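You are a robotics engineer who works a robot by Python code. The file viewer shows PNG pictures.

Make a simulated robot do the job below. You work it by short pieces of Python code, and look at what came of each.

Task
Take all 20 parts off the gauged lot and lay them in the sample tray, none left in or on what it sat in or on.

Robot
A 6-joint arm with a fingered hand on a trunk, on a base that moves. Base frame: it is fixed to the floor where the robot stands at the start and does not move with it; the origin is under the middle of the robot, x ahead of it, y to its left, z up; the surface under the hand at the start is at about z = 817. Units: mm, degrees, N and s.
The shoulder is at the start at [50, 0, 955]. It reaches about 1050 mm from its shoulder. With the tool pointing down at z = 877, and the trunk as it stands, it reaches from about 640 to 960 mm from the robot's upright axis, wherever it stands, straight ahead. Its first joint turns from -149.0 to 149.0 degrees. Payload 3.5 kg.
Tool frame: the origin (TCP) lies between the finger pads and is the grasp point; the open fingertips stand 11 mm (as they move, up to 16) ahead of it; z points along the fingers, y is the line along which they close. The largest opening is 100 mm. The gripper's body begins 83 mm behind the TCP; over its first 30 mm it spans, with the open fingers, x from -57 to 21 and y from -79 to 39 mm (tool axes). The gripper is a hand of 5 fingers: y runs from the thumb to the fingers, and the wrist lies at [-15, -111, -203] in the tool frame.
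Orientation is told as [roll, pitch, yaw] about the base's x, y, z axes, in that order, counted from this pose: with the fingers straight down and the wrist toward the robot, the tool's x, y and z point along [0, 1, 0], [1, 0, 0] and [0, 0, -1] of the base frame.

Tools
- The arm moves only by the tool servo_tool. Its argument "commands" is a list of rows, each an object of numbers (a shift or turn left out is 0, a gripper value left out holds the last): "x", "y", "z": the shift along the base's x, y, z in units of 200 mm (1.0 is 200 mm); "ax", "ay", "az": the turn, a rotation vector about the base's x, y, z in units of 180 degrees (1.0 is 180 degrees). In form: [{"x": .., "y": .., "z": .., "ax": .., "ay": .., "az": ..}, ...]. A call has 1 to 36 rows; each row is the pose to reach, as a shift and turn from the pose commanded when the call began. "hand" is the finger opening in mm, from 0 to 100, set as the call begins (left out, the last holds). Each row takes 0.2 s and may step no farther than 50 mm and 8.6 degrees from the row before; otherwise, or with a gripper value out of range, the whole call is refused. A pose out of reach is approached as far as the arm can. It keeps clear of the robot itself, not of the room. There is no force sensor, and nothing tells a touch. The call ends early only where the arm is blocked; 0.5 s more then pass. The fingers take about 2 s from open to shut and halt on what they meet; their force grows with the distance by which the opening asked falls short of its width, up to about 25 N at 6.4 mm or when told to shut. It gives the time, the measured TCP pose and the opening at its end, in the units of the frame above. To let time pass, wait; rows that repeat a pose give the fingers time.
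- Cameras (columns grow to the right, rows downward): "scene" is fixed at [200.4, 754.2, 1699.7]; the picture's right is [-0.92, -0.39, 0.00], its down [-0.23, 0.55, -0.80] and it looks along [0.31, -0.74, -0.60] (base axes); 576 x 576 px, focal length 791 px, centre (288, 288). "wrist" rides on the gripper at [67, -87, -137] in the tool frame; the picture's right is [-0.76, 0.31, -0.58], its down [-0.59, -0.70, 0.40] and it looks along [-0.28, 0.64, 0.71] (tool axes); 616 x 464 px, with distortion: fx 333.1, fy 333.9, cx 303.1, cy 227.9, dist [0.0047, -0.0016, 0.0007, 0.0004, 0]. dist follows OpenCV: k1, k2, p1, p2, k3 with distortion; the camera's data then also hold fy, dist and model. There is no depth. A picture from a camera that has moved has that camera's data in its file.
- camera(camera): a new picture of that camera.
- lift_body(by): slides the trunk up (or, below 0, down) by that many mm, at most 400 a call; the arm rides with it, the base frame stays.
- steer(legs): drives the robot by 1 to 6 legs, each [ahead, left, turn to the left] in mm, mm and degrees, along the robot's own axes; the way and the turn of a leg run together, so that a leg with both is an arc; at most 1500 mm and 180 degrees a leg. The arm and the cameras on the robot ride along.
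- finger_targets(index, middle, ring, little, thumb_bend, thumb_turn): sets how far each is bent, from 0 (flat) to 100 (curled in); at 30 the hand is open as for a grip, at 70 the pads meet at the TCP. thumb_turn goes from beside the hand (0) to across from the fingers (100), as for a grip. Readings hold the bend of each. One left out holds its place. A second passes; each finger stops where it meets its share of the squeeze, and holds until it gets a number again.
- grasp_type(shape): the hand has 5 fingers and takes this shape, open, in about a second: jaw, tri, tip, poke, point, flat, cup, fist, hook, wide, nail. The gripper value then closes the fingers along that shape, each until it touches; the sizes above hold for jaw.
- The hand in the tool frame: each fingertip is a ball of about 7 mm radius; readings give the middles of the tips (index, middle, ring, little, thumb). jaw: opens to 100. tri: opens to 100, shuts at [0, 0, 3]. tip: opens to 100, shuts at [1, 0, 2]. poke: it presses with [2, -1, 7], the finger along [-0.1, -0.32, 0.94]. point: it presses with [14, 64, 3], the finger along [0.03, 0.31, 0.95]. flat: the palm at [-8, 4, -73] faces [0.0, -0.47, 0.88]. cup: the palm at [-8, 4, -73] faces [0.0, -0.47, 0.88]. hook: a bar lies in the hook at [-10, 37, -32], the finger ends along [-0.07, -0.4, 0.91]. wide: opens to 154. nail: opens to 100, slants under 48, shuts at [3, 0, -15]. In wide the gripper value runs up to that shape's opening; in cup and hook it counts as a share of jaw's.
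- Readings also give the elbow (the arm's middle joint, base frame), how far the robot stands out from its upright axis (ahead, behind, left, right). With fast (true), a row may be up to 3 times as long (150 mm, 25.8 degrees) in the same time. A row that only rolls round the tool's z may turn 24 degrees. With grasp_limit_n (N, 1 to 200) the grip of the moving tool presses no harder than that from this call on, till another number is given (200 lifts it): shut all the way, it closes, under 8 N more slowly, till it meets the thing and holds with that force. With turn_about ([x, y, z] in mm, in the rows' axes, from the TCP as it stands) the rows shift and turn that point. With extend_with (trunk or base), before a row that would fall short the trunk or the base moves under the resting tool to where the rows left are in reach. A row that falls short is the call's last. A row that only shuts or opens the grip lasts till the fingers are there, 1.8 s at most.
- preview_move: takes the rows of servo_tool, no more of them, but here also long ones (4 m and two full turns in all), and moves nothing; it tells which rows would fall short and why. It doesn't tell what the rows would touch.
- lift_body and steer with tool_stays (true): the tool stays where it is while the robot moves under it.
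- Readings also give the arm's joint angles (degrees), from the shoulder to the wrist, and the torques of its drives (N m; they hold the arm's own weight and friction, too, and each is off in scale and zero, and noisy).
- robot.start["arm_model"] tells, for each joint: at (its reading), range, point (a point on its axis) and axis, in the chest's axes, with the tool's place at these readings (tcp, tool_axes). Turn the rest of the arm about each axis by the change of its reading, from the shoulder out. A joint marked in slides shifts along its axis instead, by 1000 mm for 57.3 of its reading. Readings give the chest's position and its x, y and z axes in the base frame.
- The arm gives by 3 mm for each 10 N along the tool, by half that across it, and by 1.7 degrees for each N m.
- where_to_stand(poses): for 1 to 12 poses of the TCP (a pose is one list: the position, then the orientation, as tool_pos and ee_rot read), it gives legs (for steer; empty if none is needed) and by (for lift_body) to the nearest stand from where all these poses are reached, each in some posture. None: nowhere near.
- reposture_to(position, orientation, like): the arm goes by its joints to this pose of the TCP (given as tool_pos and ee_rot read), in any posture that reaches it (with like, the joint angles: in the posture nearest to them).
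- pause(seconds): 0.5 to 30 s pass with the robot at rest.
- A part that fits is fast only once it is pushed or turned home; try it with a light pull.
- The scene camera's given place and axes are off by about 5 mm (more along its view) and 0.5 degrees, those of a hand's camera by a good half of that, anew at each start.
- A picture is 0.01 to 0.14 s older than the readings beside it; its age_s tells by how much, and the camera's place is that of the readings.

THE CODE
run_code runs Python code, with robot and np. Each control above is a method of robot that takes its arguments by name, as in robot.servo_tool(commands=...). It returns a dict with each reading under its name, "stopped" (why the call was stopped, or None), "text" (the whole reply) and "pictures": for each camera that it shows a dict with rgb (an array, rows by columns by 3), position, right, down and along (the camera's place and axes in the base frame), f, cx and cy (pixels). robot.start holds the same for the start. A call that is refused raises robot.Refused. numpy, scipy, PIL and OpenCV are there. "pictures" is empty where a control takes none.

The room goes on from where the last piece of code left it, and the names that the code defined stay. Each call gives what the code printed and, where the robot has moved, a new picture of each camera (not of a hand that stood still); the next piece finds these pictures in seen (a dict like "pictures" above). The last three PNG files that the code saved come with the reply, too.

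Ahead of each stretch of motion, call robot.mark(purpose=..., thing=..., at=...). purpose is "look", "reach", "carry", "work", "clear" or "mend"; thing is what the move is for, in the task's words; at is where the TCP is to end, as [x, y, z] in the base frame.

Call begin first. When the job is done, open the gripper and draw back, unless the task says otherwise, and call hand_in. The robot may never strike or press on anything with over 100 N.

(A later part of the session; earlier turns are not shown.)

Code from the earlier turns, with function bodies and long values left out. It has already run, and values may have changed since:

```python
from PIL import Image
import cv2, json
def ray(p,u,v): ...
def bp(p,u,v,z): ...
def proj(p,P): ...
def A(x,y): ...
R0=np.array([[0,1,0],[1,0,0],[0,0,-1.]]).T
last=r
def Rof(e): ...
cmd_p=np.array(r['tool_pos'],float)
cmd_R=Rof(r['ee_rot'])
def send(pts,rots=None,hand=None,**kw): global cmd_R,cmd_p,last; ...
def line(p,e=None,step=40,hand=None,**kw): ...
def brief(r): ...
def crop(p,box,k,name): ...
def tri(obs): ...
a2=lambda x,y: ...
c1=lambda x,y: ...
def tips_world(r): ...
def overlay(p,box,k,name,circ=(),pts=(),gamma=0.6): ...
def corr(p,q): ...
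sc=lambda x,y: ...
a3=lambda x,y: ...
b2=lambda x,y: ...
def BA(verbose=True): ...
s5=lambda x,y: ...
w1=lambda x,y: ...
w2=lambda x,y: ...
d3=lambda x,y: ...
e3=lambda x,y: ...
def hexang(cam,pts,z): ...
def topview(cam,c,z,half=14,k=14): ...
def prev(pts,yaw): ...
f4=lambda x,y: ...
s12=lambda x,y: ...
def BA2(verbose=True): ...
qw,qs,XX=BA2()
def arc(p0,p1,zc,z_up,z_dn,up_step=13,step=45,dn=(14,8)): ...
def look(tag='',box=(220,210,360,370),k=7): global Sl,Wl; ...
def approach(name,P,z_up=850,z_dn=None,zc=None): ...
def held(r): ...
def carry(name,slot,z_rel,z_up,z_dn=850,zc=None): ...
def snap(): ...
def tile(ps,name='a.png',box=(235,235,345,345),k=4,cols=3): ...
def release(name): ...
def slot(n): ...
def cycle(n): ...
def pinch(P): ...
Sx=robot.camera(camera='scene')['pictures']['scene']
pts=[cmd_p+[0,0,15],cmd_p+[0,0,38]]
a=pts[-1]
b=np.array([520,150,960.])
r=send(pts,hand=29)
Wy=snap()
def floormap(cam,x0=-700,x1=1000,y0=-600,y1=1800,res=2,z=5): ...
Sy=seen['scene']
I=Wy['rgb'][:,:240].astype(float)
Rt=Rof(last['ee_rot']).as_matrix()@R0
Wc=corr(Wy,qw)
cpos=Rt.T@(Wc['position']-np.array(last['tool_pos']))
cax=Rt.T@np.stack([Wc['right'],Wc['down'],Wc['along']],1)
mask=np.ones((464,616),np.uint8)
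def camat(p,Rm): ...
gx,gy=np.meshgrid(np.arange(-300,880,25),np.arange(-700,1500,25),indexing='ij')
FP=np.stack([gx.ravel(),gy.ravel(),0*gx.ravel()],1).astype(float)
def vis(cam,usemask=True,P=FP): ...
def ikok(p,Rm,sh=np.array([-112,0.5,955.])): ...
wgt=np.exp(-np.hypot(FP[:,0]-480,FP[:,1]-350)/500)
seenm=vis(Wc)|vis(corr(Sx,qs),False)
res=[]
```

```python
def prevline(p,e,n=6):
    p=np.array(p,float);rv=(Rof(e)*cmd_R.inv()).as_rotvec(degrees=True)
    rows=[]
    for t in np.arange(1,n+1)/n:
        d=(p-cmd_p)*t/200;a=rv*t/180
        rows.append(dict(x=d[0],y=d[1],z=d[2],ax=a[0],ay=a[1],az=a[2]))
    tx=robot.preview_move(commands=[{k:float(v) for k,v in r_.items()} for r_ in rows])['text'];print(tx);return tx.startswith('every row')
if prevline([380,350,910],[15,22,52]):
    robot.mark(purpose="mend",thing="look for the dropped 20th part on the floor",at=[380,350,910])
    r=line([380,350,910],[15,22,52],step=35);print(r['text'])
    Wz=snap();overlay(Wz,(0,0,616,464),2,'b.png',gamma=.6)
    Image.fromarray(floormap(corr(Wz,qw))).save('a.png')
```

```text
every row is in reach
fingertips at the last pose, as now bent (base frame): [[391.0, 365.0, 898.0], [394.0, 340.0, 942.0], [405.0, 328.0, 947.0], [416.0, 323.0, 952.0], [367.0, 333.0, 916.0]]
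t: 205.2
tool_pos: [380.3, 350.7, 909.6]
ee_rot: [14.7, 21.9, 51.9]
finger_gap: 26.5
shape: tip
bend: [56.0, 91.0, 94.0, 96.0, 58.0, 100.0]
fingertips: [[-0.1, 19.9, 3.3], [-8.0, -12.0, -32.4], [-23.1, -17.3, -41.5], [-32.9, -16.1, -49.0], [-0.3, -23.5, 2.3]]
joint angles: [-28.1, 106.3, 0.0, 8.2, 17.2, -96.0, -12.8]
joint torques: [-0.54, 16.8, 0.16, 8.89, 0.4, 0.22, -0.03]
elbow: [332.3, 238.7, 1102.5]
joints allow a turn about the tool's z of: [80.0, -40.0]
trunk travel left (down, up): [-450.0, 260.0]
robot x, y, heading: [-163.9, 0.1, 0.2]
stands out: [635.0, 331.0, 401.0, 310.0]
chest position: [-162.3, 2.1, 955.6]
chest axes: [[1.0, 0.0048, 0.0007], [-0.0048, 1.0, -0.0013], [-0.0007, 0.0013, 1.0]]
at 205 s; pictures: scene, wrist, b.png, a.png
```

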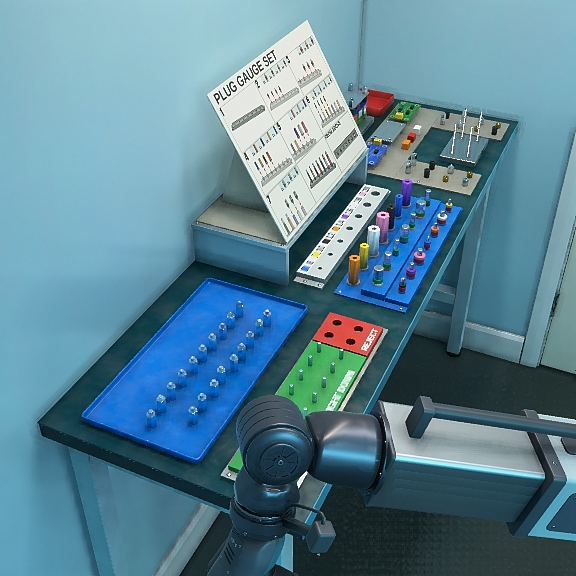

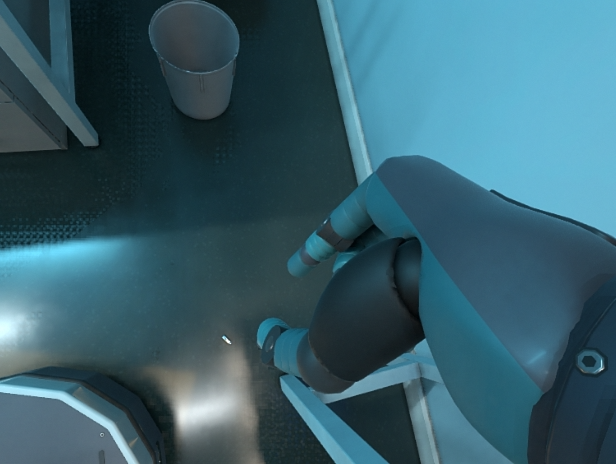

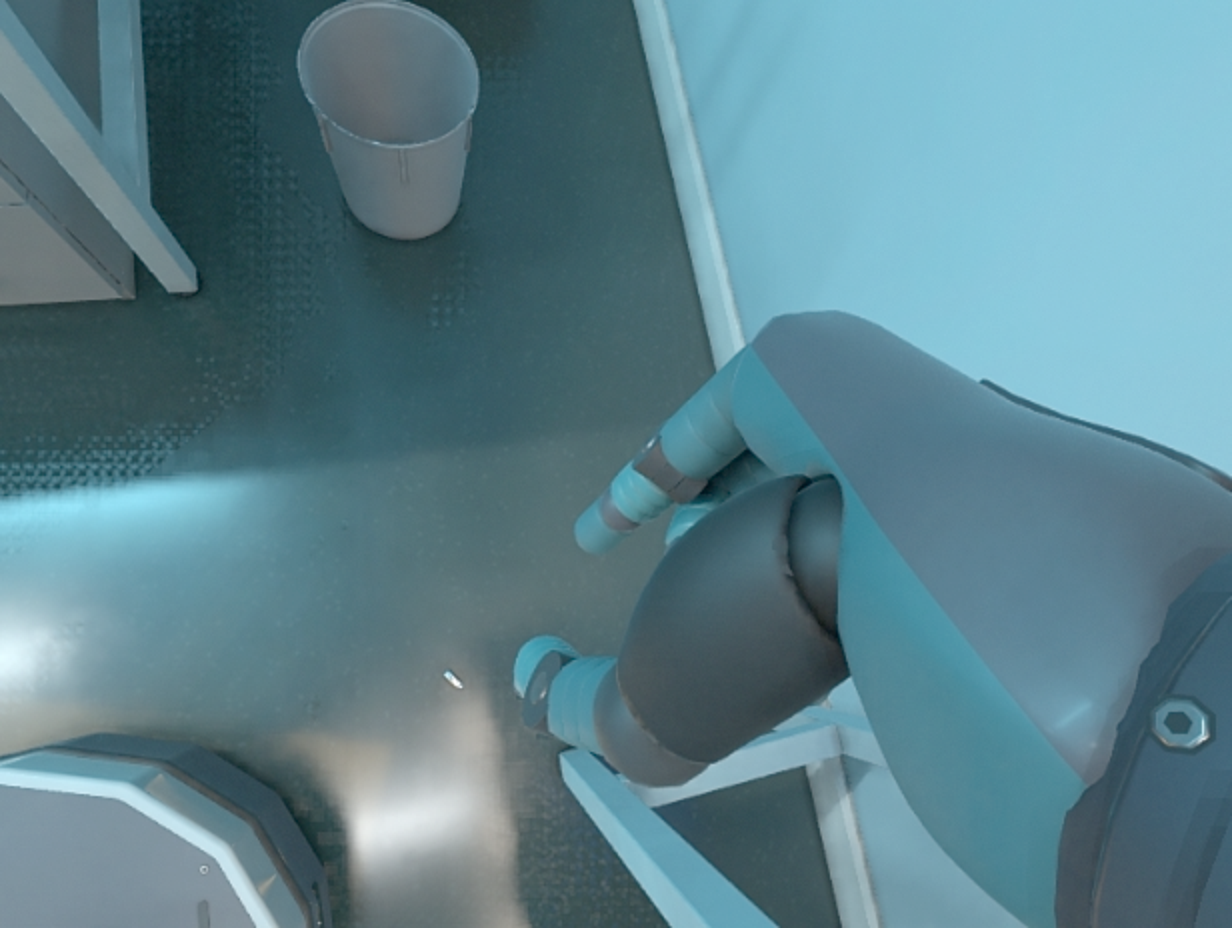

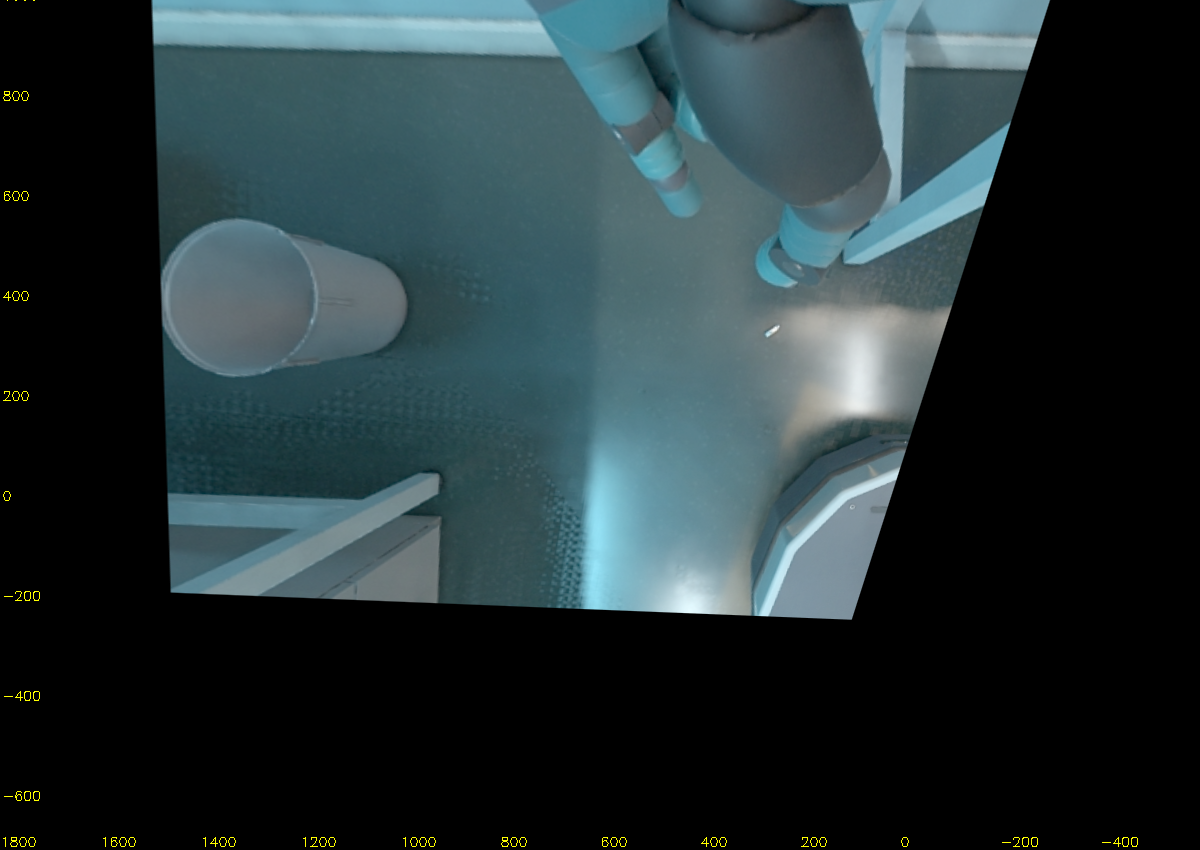

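```python
Wzc=corr(Wz,qw)
overlay(Wzc,(210,323,244,357),24,'a.png',gamma=.7)
g=Wz['rgb'][330:350,216:238].astype(float).mean(2);g=np.clip(g-np.median(g)-15,0,None)
vv,uu=np.mgrid[330:350,216:238];Pp=np.array([bp(Wzc,u,v,8) for u,v in zip(uu.ravel(),vv.ravel())])[:,:2];w=g.ravel()
c=(Pp*w[:,None]).sum(0)/w.sum();C=((Pp-c).T*w)@(Pp-c)/w.sum();ev,evec=np.linalg.eigh(C)
print(c,np.sqrt(ev),np.degrees(np.arctan2(evec[1,1],evec[0,1])))
for z in (8,20,100):
    print(robot.where_to_stand(poses=[[338,256,z,0,0,40]])['text'])
print(robot.where_to_stand(poses=[[338,256,8,0,0,40],[338,256,150,0,0,40]])['text'])
prevline([338,256,8],[0,0,40],n=8)
```

```text
[340.31842053 255.17462496] [ 2.75645773 10.90982726] 121.98622983666958
legs: []
by: -300.0
legs: []
by: -300.0
legs: []
by: -200.0
legs: []
by: -300.0
would fall short: row 7, 8 (row 7: joint 2 at its end (1 is at the shoulder); short by 49.0 mm and 1.0 degrees; the last pose is in reach with the trunk moved by -250.0 mm; with extend_with the robot looks for a place from which the rows are in reach)
fingertips at the last pose, as now bent (base frame): [[355.0, 270.0, 4.0], [335.0, 243.0, 41.0], [341.0, 228.0, 49.0], [348.0, 221.0, 57.0], [321.0, 242.0, 5.0]]
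at 205 s; pictures: scene, wrist, a.png
```

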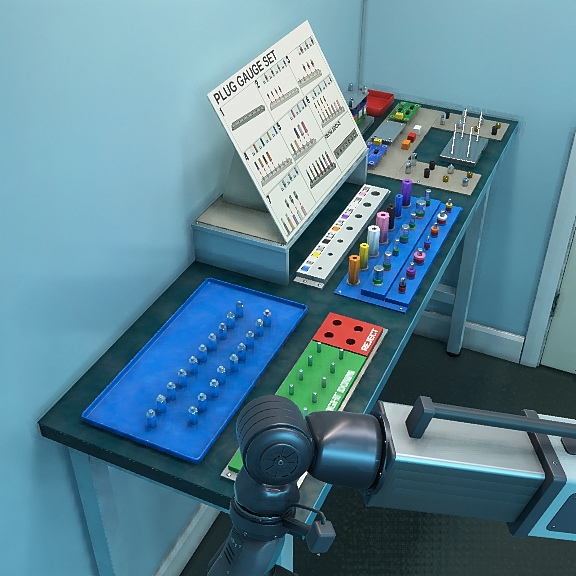

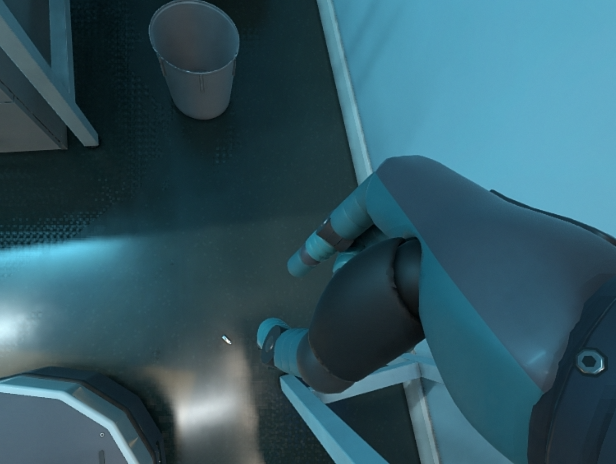

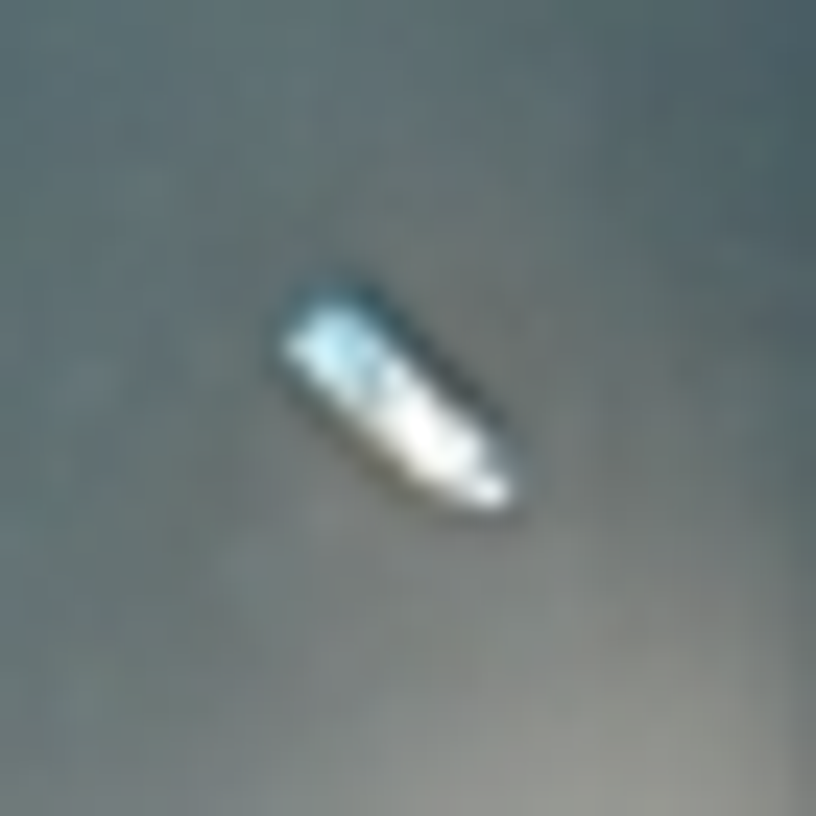

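```python
robot.mark(purpose="mend",thing="pick the dropped 20th part up from the floor",at=[340,255,15])
r=robot.lift_body(by=-300);print(r['text'])
cmd_p=cmd_p+[0,0,-300];last=r
r=robot.grasp_type(shape='nail');print(r['text']);last=r
if prevline([340,255,110],[0,0,35],n=8):
    r=line([340,255,110],[0,0,35],step=45,hand=30);print(r['text'])
```

```text
t: 210.2
tool_pos: [381.4, 351.2, 610.9]
ee_rot: [14.8, 21.8, 51.9]
finger_gap: 26.5
shape: tip
bend: [56.0, 91.0, 94.0, 96.0, 58.0, 100.0]
fingertips: [[-0.1, 19.9, 3.3], [-8.0, -12.0, -32.4], [-23.1, -17.3, -41.5], [-32.9, -16.1, -49.0], [-0.3, -23.5, 2.3]]
joint angles: [-28.1, 106.6, 0.0, 8.2, 17.3, -96.2, -12.7]
joint torques: [-1.05, 16.61, 0.32, 8.41, 0.36, 0.25, -0.08]
elbow: [332.6, 236.0, 801.5]
trunk travel left (down, up): [-150.0, 560.0]
robot x, y, heading: [-163.9, 0.1, 0.2]
stands out: [636.0, 331.0, 400.0, 310.0]
chest position: [-162.4, 1.0, 653.4]
chest axes: [[1.0, 0.0049, 0.0007], [-0.0049, 1.0, -0.0013], [-0.0007, 0.0013, 1.0]]
t: 211.1
tool_pos: [381.4, 351.2, 610.5]
ee_rot: [14.8, 21.9, 51.9]
finger_gap: 99.7
shape: nail
bend: [30.0, 91.0, 94.0, 96.0, 30.0, 99.0]
fingertips: [[-0.7, 55.0, -0.9], [-8.0, -12.0, -32.4], [-23.1, -17.3, -41.5], [-32.9, -16.1, -49.0], [0.6, -56.1, 3.2]]
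joint angles: [-28.1, 106.5, 0.0, 8.2, 17.3, -96.1, -12.7]
joint torques: [-1.05, 16.93, 0.39, 8.54, 0.4, 0.12, -0.02]
elbow: [330.5, 237.3, 800.5]
trunk travel left (down, up): [-150.0, 560.0]
robot x, y, heading: [-163.9, 0.1, 0.2]
stands out: [636.0, 331.0, 400.0, 310.0]
chest position: [-162.4, 1.0, 653.4]
chest axes: [[1.0, 0.0049, 0.0007], [-0.0049, 1.0, -0.0013], [-0.0007, 0.0013, 1.0]]
every row is in reach
fingertips at the last pose, as now bent (base frame): [[386.0, 288.0, 111.0], [336.0, 243.0, 143.0], [340.0, 227.0, 151.0], [347.0, 220.0, 159.0], [295.0, 224.0, 107.0]]
t: 214.6
tool_pos: [341.2, 251.0, 111.1]
ee_rot: [-0.3, -0.1, 34.9]
finger_gap: 30.6
shape: nail
bend: [70.0, 91.0, 94.0, 96.0, 48.0, 100.0]
fingertips: [[1.5, 22.2, -14.0], [-7.6, -10.9, -32.3], [-23.5, -17.8, -41.0], [-33.8, -14.8, -49.6], [3.4, -23.7, -14.5]]
joint angles: [-25.2, 50.3, 0.0, 2.9, 22.1, -14.5, -29.1]
joint torques: [-1.39, 12.09, 0.39, -18.25, 0.06, 0.6, 0.0]
elbow: [189.0, 147.5, 382.1]
joints allow a turn about the tool's z of: [0.0, 0.0]
trunk travel left (down, up): [-150.0, 560.0]
robot x, y, heading: [-163.9, 0.1, 0.2]
stands out: [558.0, 331.0, 310.0, 310.0]
chest position: [-162.6, 0.9, 653.4]
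chest axes: [[1.0, 0.0049, 0.001], [-0.0049, 1.0, -0.0011], [-0.001, 0.0011, 1.0]]
at 215 s; pictures: scene, wrist
```

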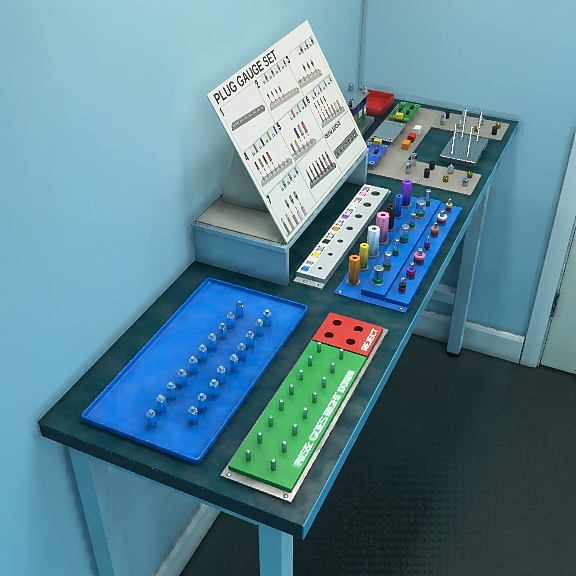

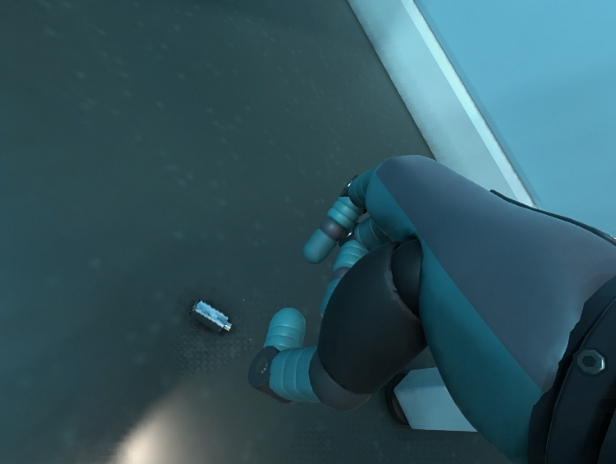

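```python
Wf=seen['wrist'];Wfc=corr(Wf,qw)
I=topview(Wfc,[340,255],6.4,half=30,k=14);I=(255*(I/255.)**.6).astype(np.uint8)
for g_ in range(-30,31,10):
    q=int((30-g_)*14);cv2.line(I,(q,0),(q,12),(255,255,0));cv2.line(I,(0,q),(12,q),(255,255,0))
Image.fromarray(I).save('a.png')
overlay(Wfc,(170,190,390,420),5,'b.png',[(P,7) for P in tips_world(last)[[0,1,4]]],gamma=.6)
print(Wf['position'])
prevline([340,255,-10],[0,0,35],n=4)
```

```text
[229.7 256.8 249. ]
every row is in reach
fingertips at the last pose, as now bent (base frame): [[358.0, 270.0, 4.0], [337.0, 243.0, 22.0], [341.0, 227.0, 31.0], [348.0, 220.0, 39.0], [320.0, 245.0, 5.0]]
at 215 s; pictures: scene, wrist, a.png, b.png
```

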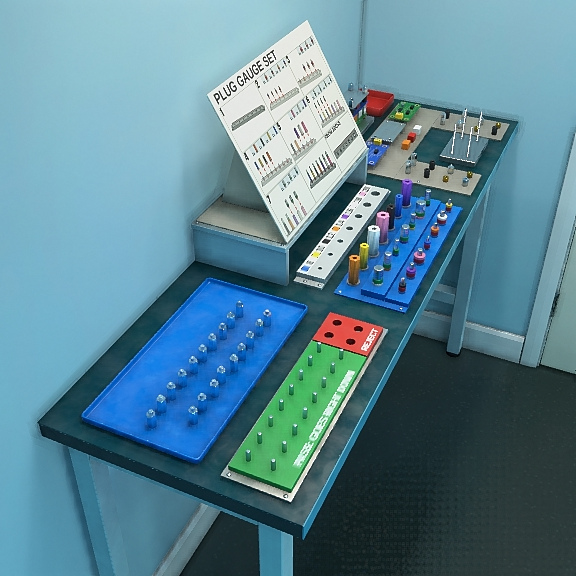

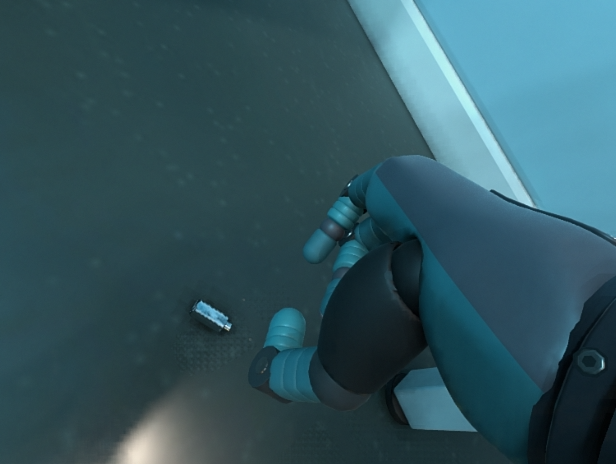

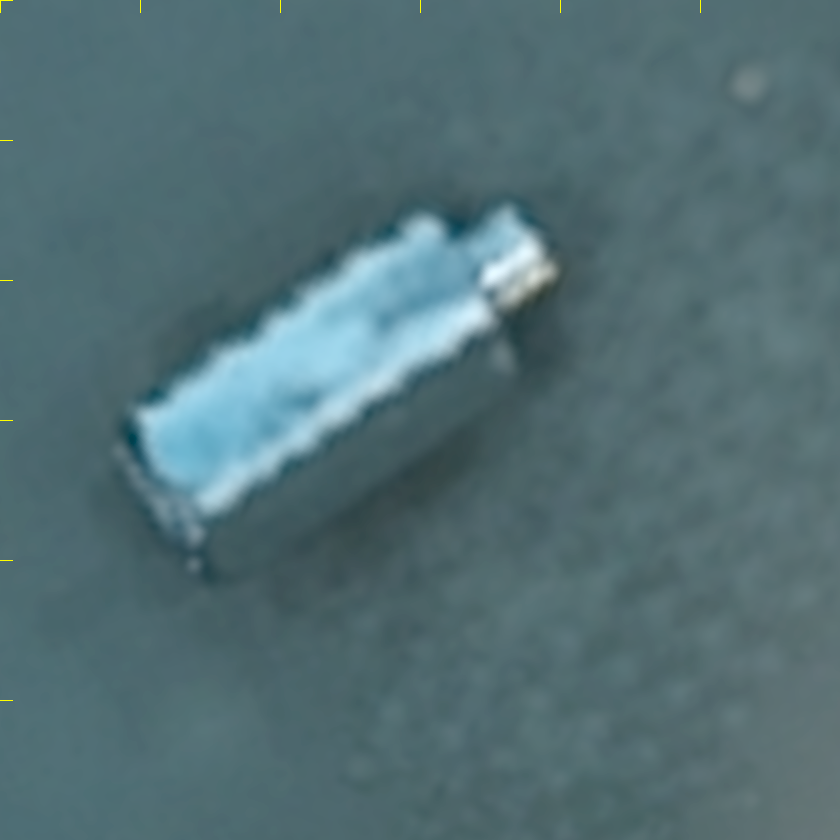

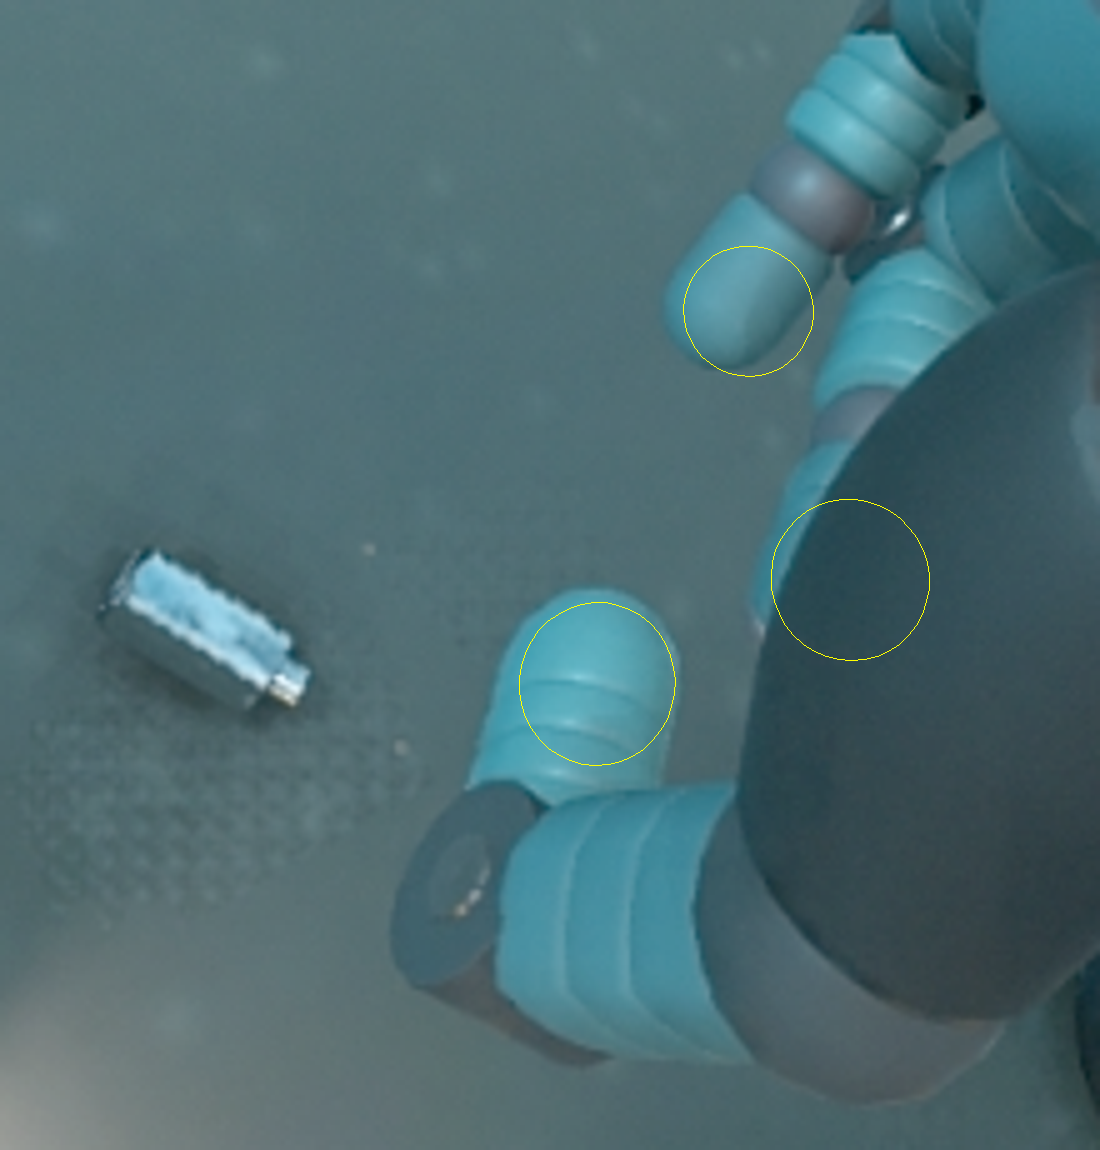

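```python
robot.mark(purpose="mend",thing="pick the dropped 20th part up from the floor",at=[343,259.2,-6])
a=cmd_p.copy();b=np.array([342.5,260.5,12.]);ts=[.25,.55,.8,.94,1]
r=send([np.r_[a[:2]+(b[:2]-a[:2])*min(1,t*1.5),a[2]+(b[2]-a[2])*t] for t in ts],[Rof([0,0,35-min(1,t*1.5)]) for t in ts],hand=25);print(r['text'])
```

```text
t: 215.9
tool_pos: [342.8, 260.2, 13.1]
ee_rot: [-0.1, -0.2, 34.0]
finger_gap: 24.3
shape: nail
bend: [71.0, 91.0, 93.0, 96.0, 48.0, 100.0]
fingertips: [[2.7, 19.8, -13.3], [-9.0, -12.3, -33.7], [-24.4, -17.0, -40.0], [-33.3, -15.8, -48.0], [3.2, -20.3, -15.1]]
joint angles: [-26.4, 43.4, 0.0, 7.0, 34.6, -7.8, -40.2]
joint torques: [-1.21, 12.9, 0.27, -21.34, 0.03, 0.56, 0.04]
elbow: [196.1, 155.7, 287.8]
joints allow a turn about the tool's z of: [0.0, 0.0]
trunk travel left (down, up): [-150.0, 560.0]
robot x, y, heading: [-163.9, 0.1, 0.2]
stands out: [558.0, 331.0, 310.0, 310.0]
chest position: [-162.5, 0.9, 653.4]
chest axes: [[1.0, 0.0049, 0.001], [-0.0049, 1.0, -0.0011], [-0.001, 0.0011, 1.0]]
at 216 s; pictures: scene, wrist
```

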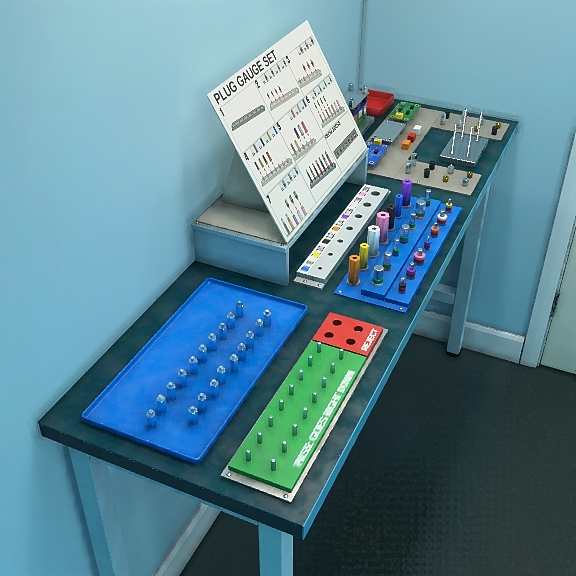

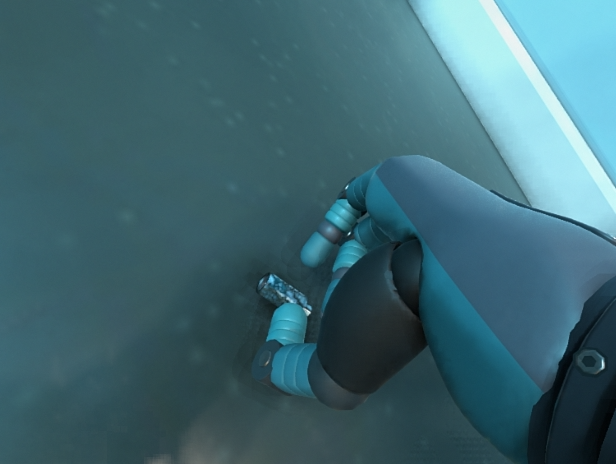

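```python
Wf2=snap();Wf2c=corr(Wf2,qw);print(Wf2['position'],Wf2c['position']-Rof(last['ee_rot']).as_matrix()@R0@cpos)
I=topview(Wf2c,[340,260],12.7,half=30,k=14);I=(255*(I/255.)**.6).astype(np.uint8)
for g_ in range(-30,31,10):
    q=int((30-g_)*14);cv2.line(I,(q,0),(q,12),(255,255,0));cv2.line(I,(0,q),(12,q),(255,255,0))
Image.fromarray(I).save('a.png')
overlay(Wf2c,(220,200,380,380),6,'b.png',[(P,7) for P in tips_world(last)[[0,4]]],[np.array([340.9,262.3,12.7])],gamma=.6)
print(tips_world(last)[[0,4]])
```

```text
[230.6 266.2 150.2] [342.36530947 260.70550446  12.23691154]
[[357.65357    273.50364275  26.46430126]
 [324.12280664 251.49375478  28.12343977]]
at 216 s; pictures: a.png, b.png
```

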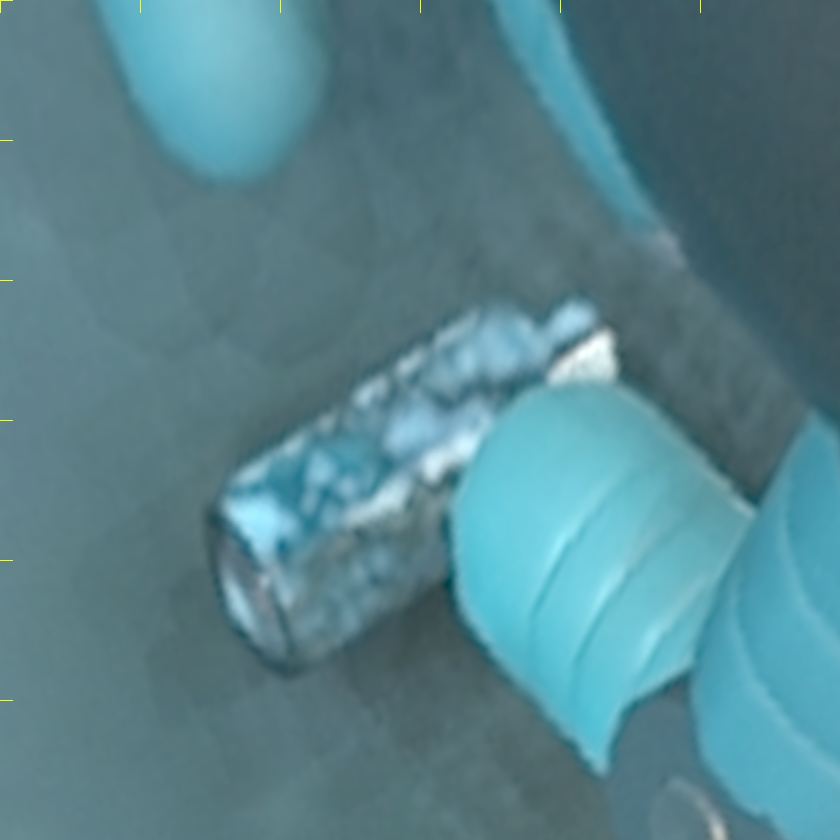

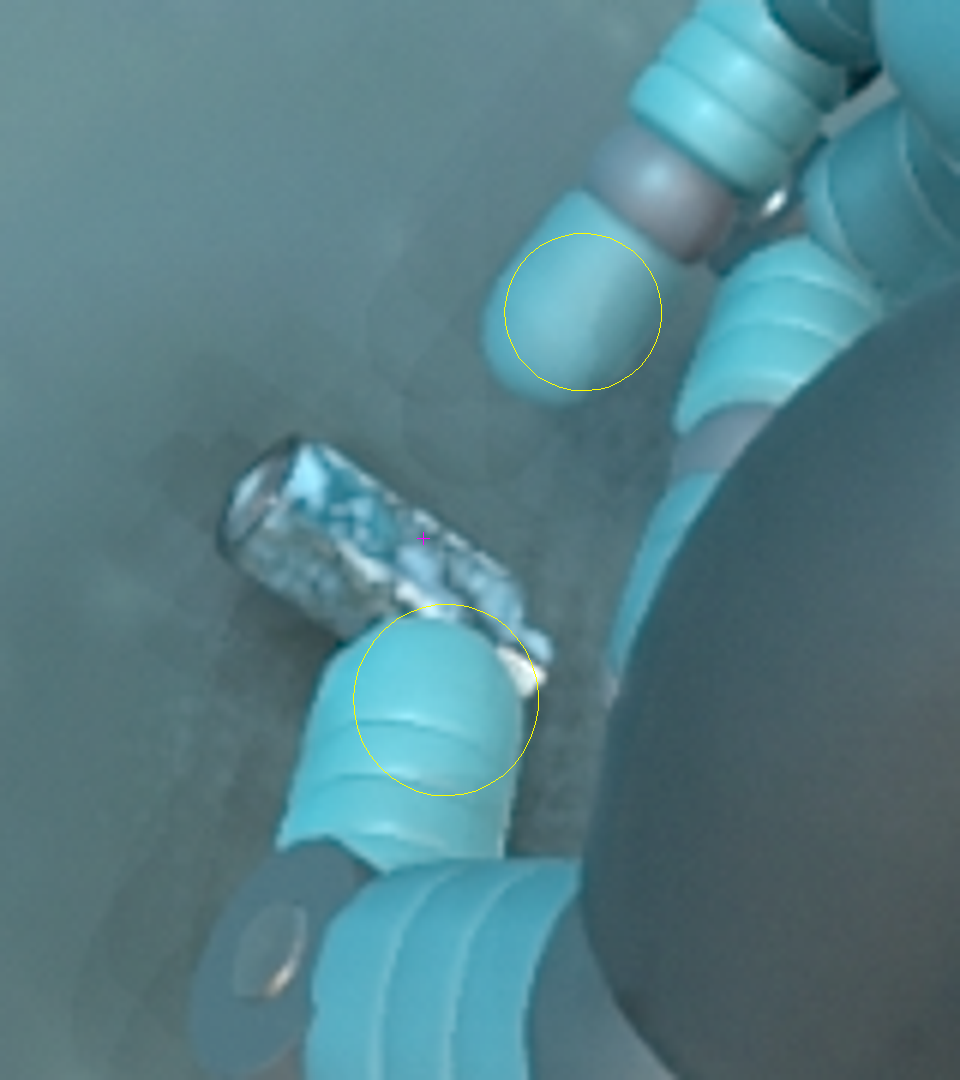

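```python
r=send([[342.3,260.0,4],[342.2,259.8,-2],[342.2,259.8,-5],[342.2,259.8,-6.5]]);print(r['text'])
Wf3=snap();Wf3c=corr(Wf3,qw)
overlay(Wf3c,(220,200,380,380),6,'b.png',[(P,7) for P in tips_world(last)[[0,4]]],[np.array([340.9,262.3,12.7])],gamma=.6)
I=topview(Wf3c,[340,260],12.7,half=30,k=14);I=(255*(I/255.)**.6).astype(np.uint8);Image.fromarray(I).save('a.png')
```

```text
t: 217.2
tool_pos: [342.6, 261.2, -5.3]
ee_rot: [-0.1, -0.2, 34.0]
finger_gap: 24.4
shape: nail
bend: [71.0, 91.0, 93.0, 96.0, 48.0, 100.0]
fingertips: [[2.7, 19.8, -13.3], [-8.7, -12.7, -32.3], [-24.4, -17.0, -40.0], [-33.3, -15.8, -48.0], [3.2, -20.3, -15.1]]
joint angles: [-26.4, 42.2, 0.0, 7.8, 40.2, -6.9, -45.8]
joint torques: [-0.83, 12.56, 0.37, -20.73, 0.1, 0.32, -0.07]
elbow: [200.7, 156.0, 271.2]
joints allow a turn about the tool's z of: [0.0, 0.0]
trunk travel left (down, up): [-150.0, 560.0]
robot x, y, heading: [-163.9, 0.1, 0.2]
stands out: [559.0, 331.0, 310.0, 310.0]
chest position: [-162.6, 0.9, 653.4]
chest axes: [[1.0, 0.005, 0.001], [-0.005, 1.0, -0.0011], [-0.001, 0.0011, 1.0]]
at 217 s; pictures: scene, wrist, b.png, a.png
```

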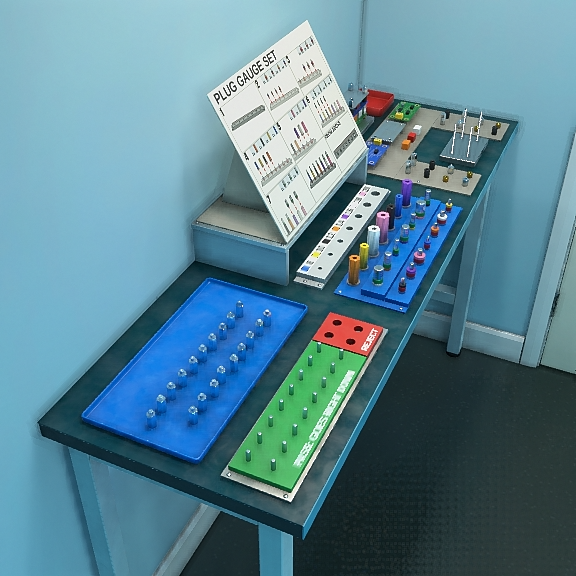

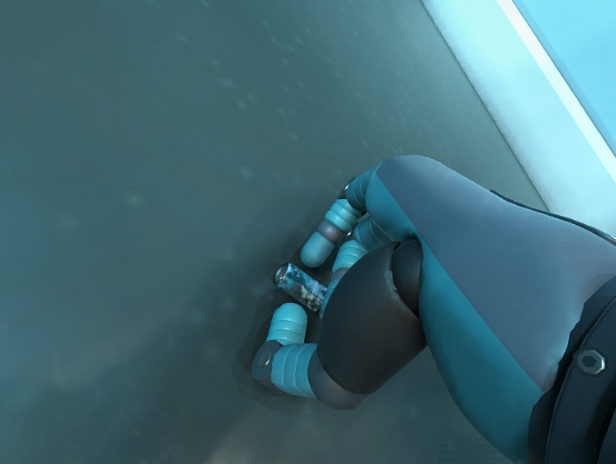

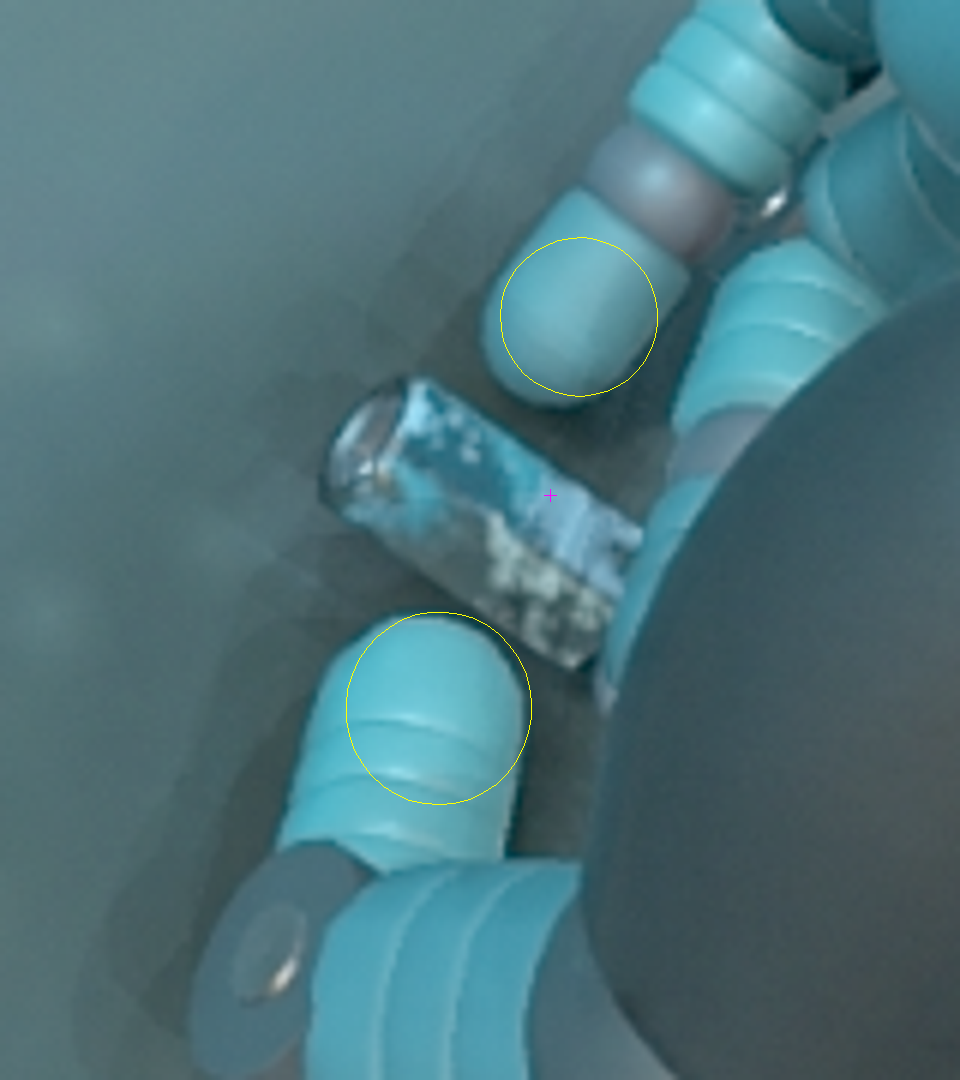

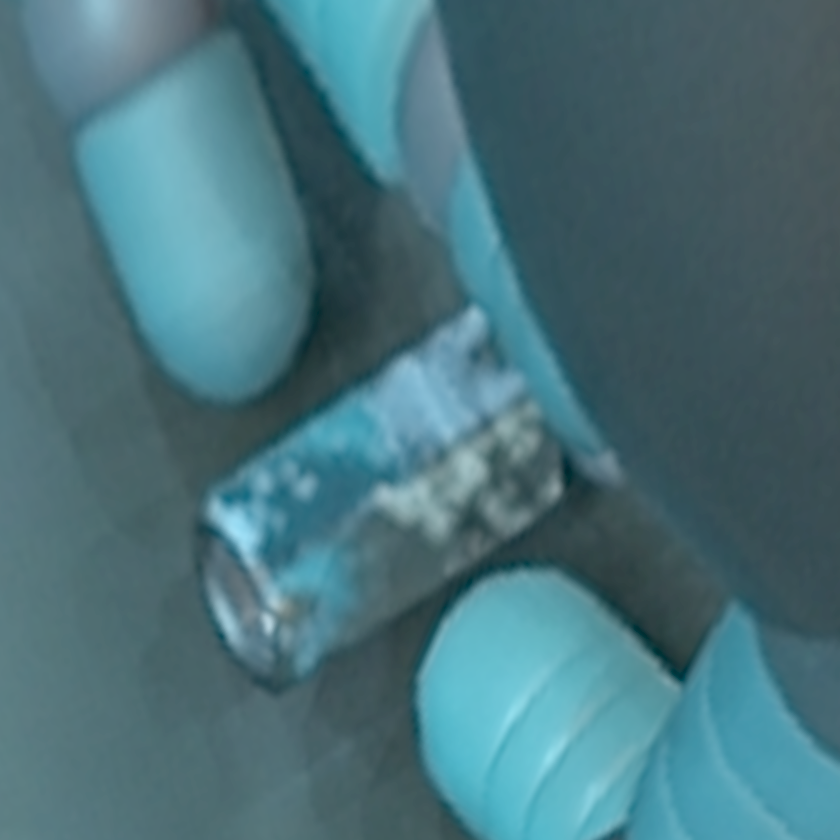

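```python
r=send([[342.0,259.8,-9],[342.0,259.8,-10.5]]);brief(r);print(r['joint torques'])
sh=[snap()]
r=send([cmd_p],hand=0,grasp_limit_n=5);brief(r);print(r['joint torques'])
sh.append(snap());tile(sh,box=(240,220,360,360),k=5,cols=2)
```

```text
t 218.0 pos [343.4, 261.6, -6.8] rot [-0.2, -0.3, 33.8] gap 25.6 tips [2.7, 18.7, -15.0] [3.2, -20.3, -15.1] stopped None
[-1.49, 6.35, -0.06, -16.09, -0.09, -0.86, -0.19]
t 218.7 pos [344.2, 261.6, -6.2] rot [-0.1, -0.5, 33.7] gap 21.5 tips [2.9, 17.9, -14.6] [3.0, -15.1, -15.0] stopped None
[-1.26, 3.85, 0.3, -17.02, -0.31, -1.34, -0.18]
at 219 s; pictures: scene, wrist, a.png
```

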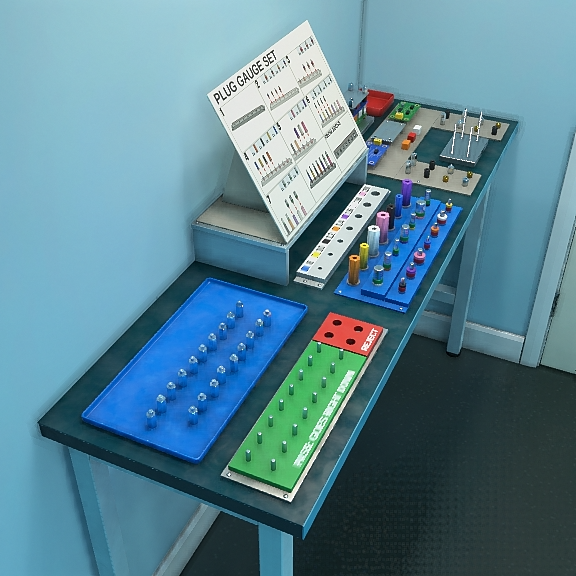

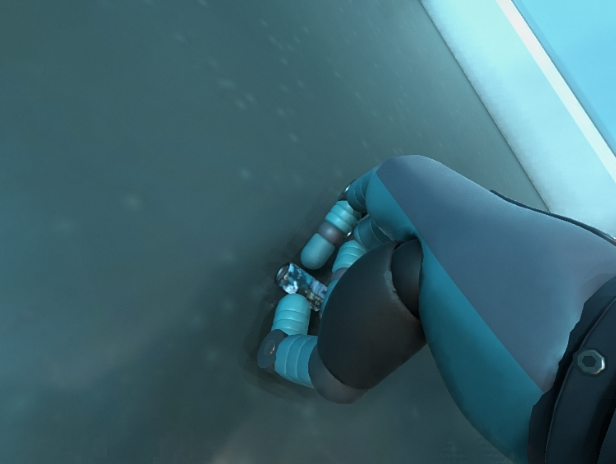

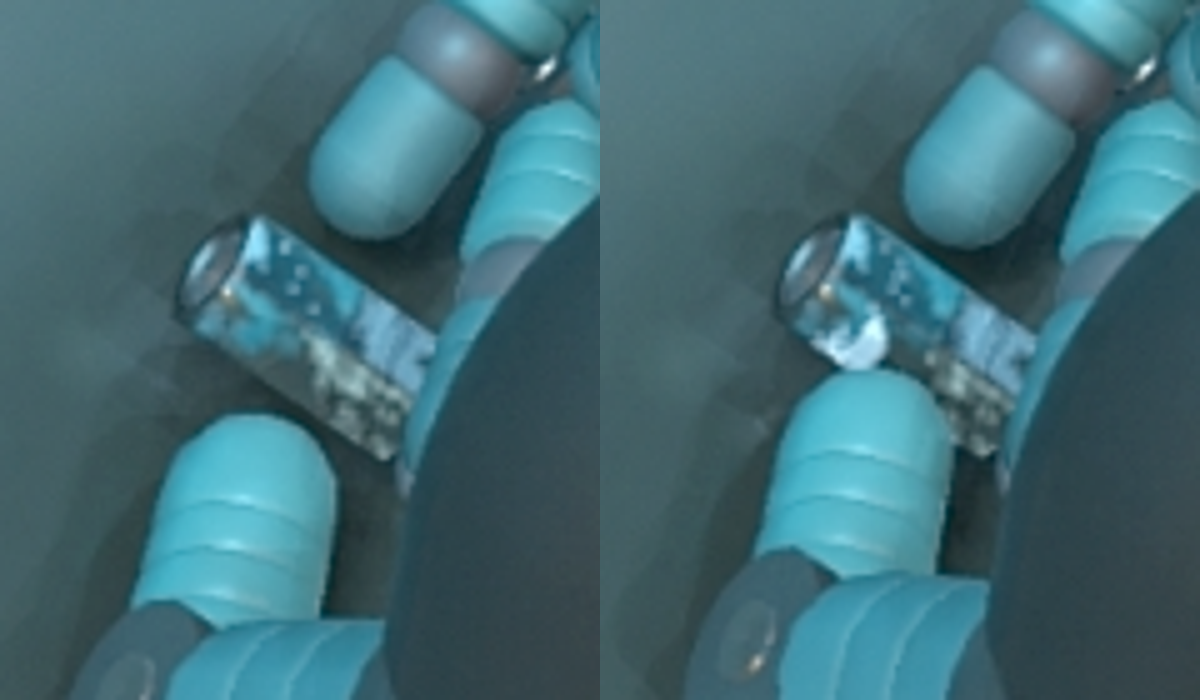

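```python
sh=[snap()]
r=send([[342.0,259.8,-7.3]]);brief(r);print(r['joint torques'])
r=send([cmd_p],hand=0,grasp_limit_n=5);brief(r);print(r['joint torques'])
sh.append(snap());tile(sh,box=(240,220,360,360),k=5,cols=2)
```

```text
t 219.8 pos [342.8, 262.3, -6.5] rot [-0.2, 0.0, 33.9] gap 13.2 tips [3.6, 13.5, -15.2] [2.5, -11.1, -16.2] stopped None
[-1.34, 11.79, 0.1, -20.7, -0.04, 0.36, 0.0]
t 220.5 pos [342.8, 262.2, -6.1] rot [-0.2, 0.0, 33.9] gap 11.8 tips [3.1, 14.4, -14.7] [1.7, -12.0, -15.8] stopped None
[-0.69, 12.24, 0.14, -20.07, 0.01, 0.46, -0.06]
at 221 s; pictures: scene, wrist, a.png
```

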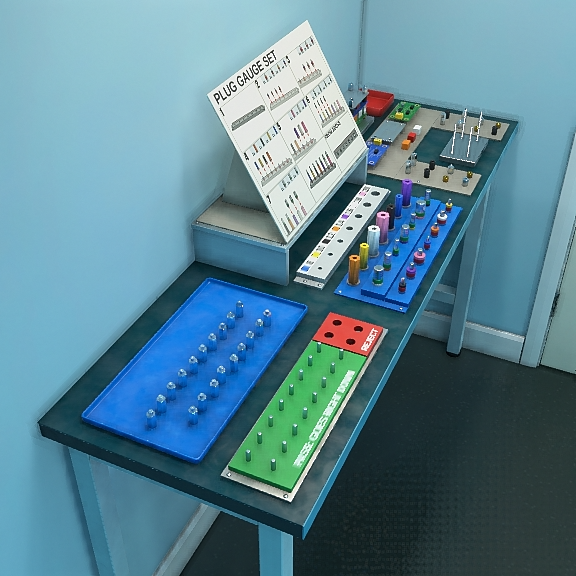

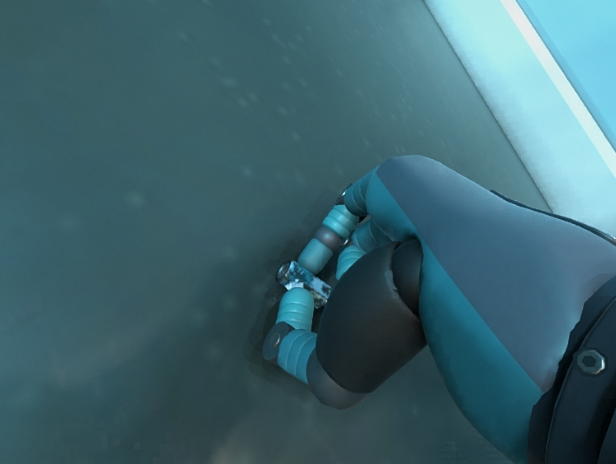

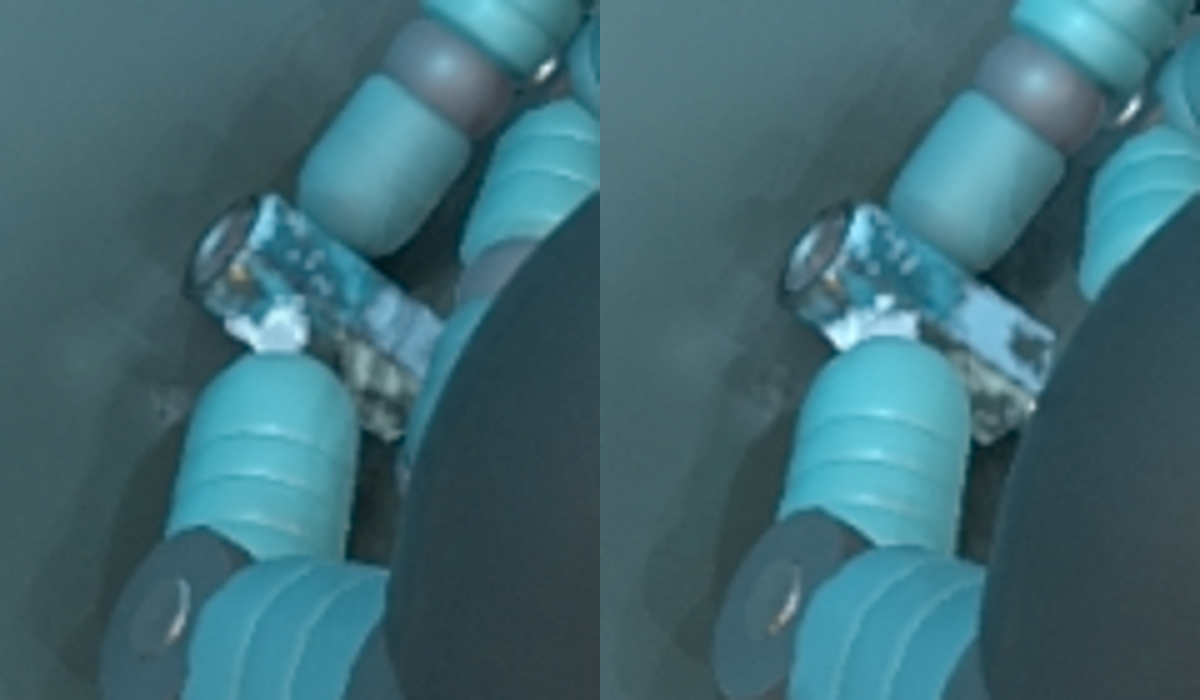

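```python
sh=[snap()]
r=send([cmd_p+[0,0,d] for d in (5,12,20,28,36)]);brief(r);print(r['joint torques'])
sh.append(snap());tile(sh,box=(240,220,360,360),k=5,cols=2)
```

```text
t 221.9 pos [344.2, 259.4, 29.3] rot [-0.2, 0.0, 33.9] gap 8.1 tips [4.5, 12.0, -14.7] [3.1, -11.3, -14.7] stopped None
[-1.36, 13.34, 0.47, -20.64, -0.03, 0.51, -0.04]
at 222 s; pictures: scene, wrist, a.png
```

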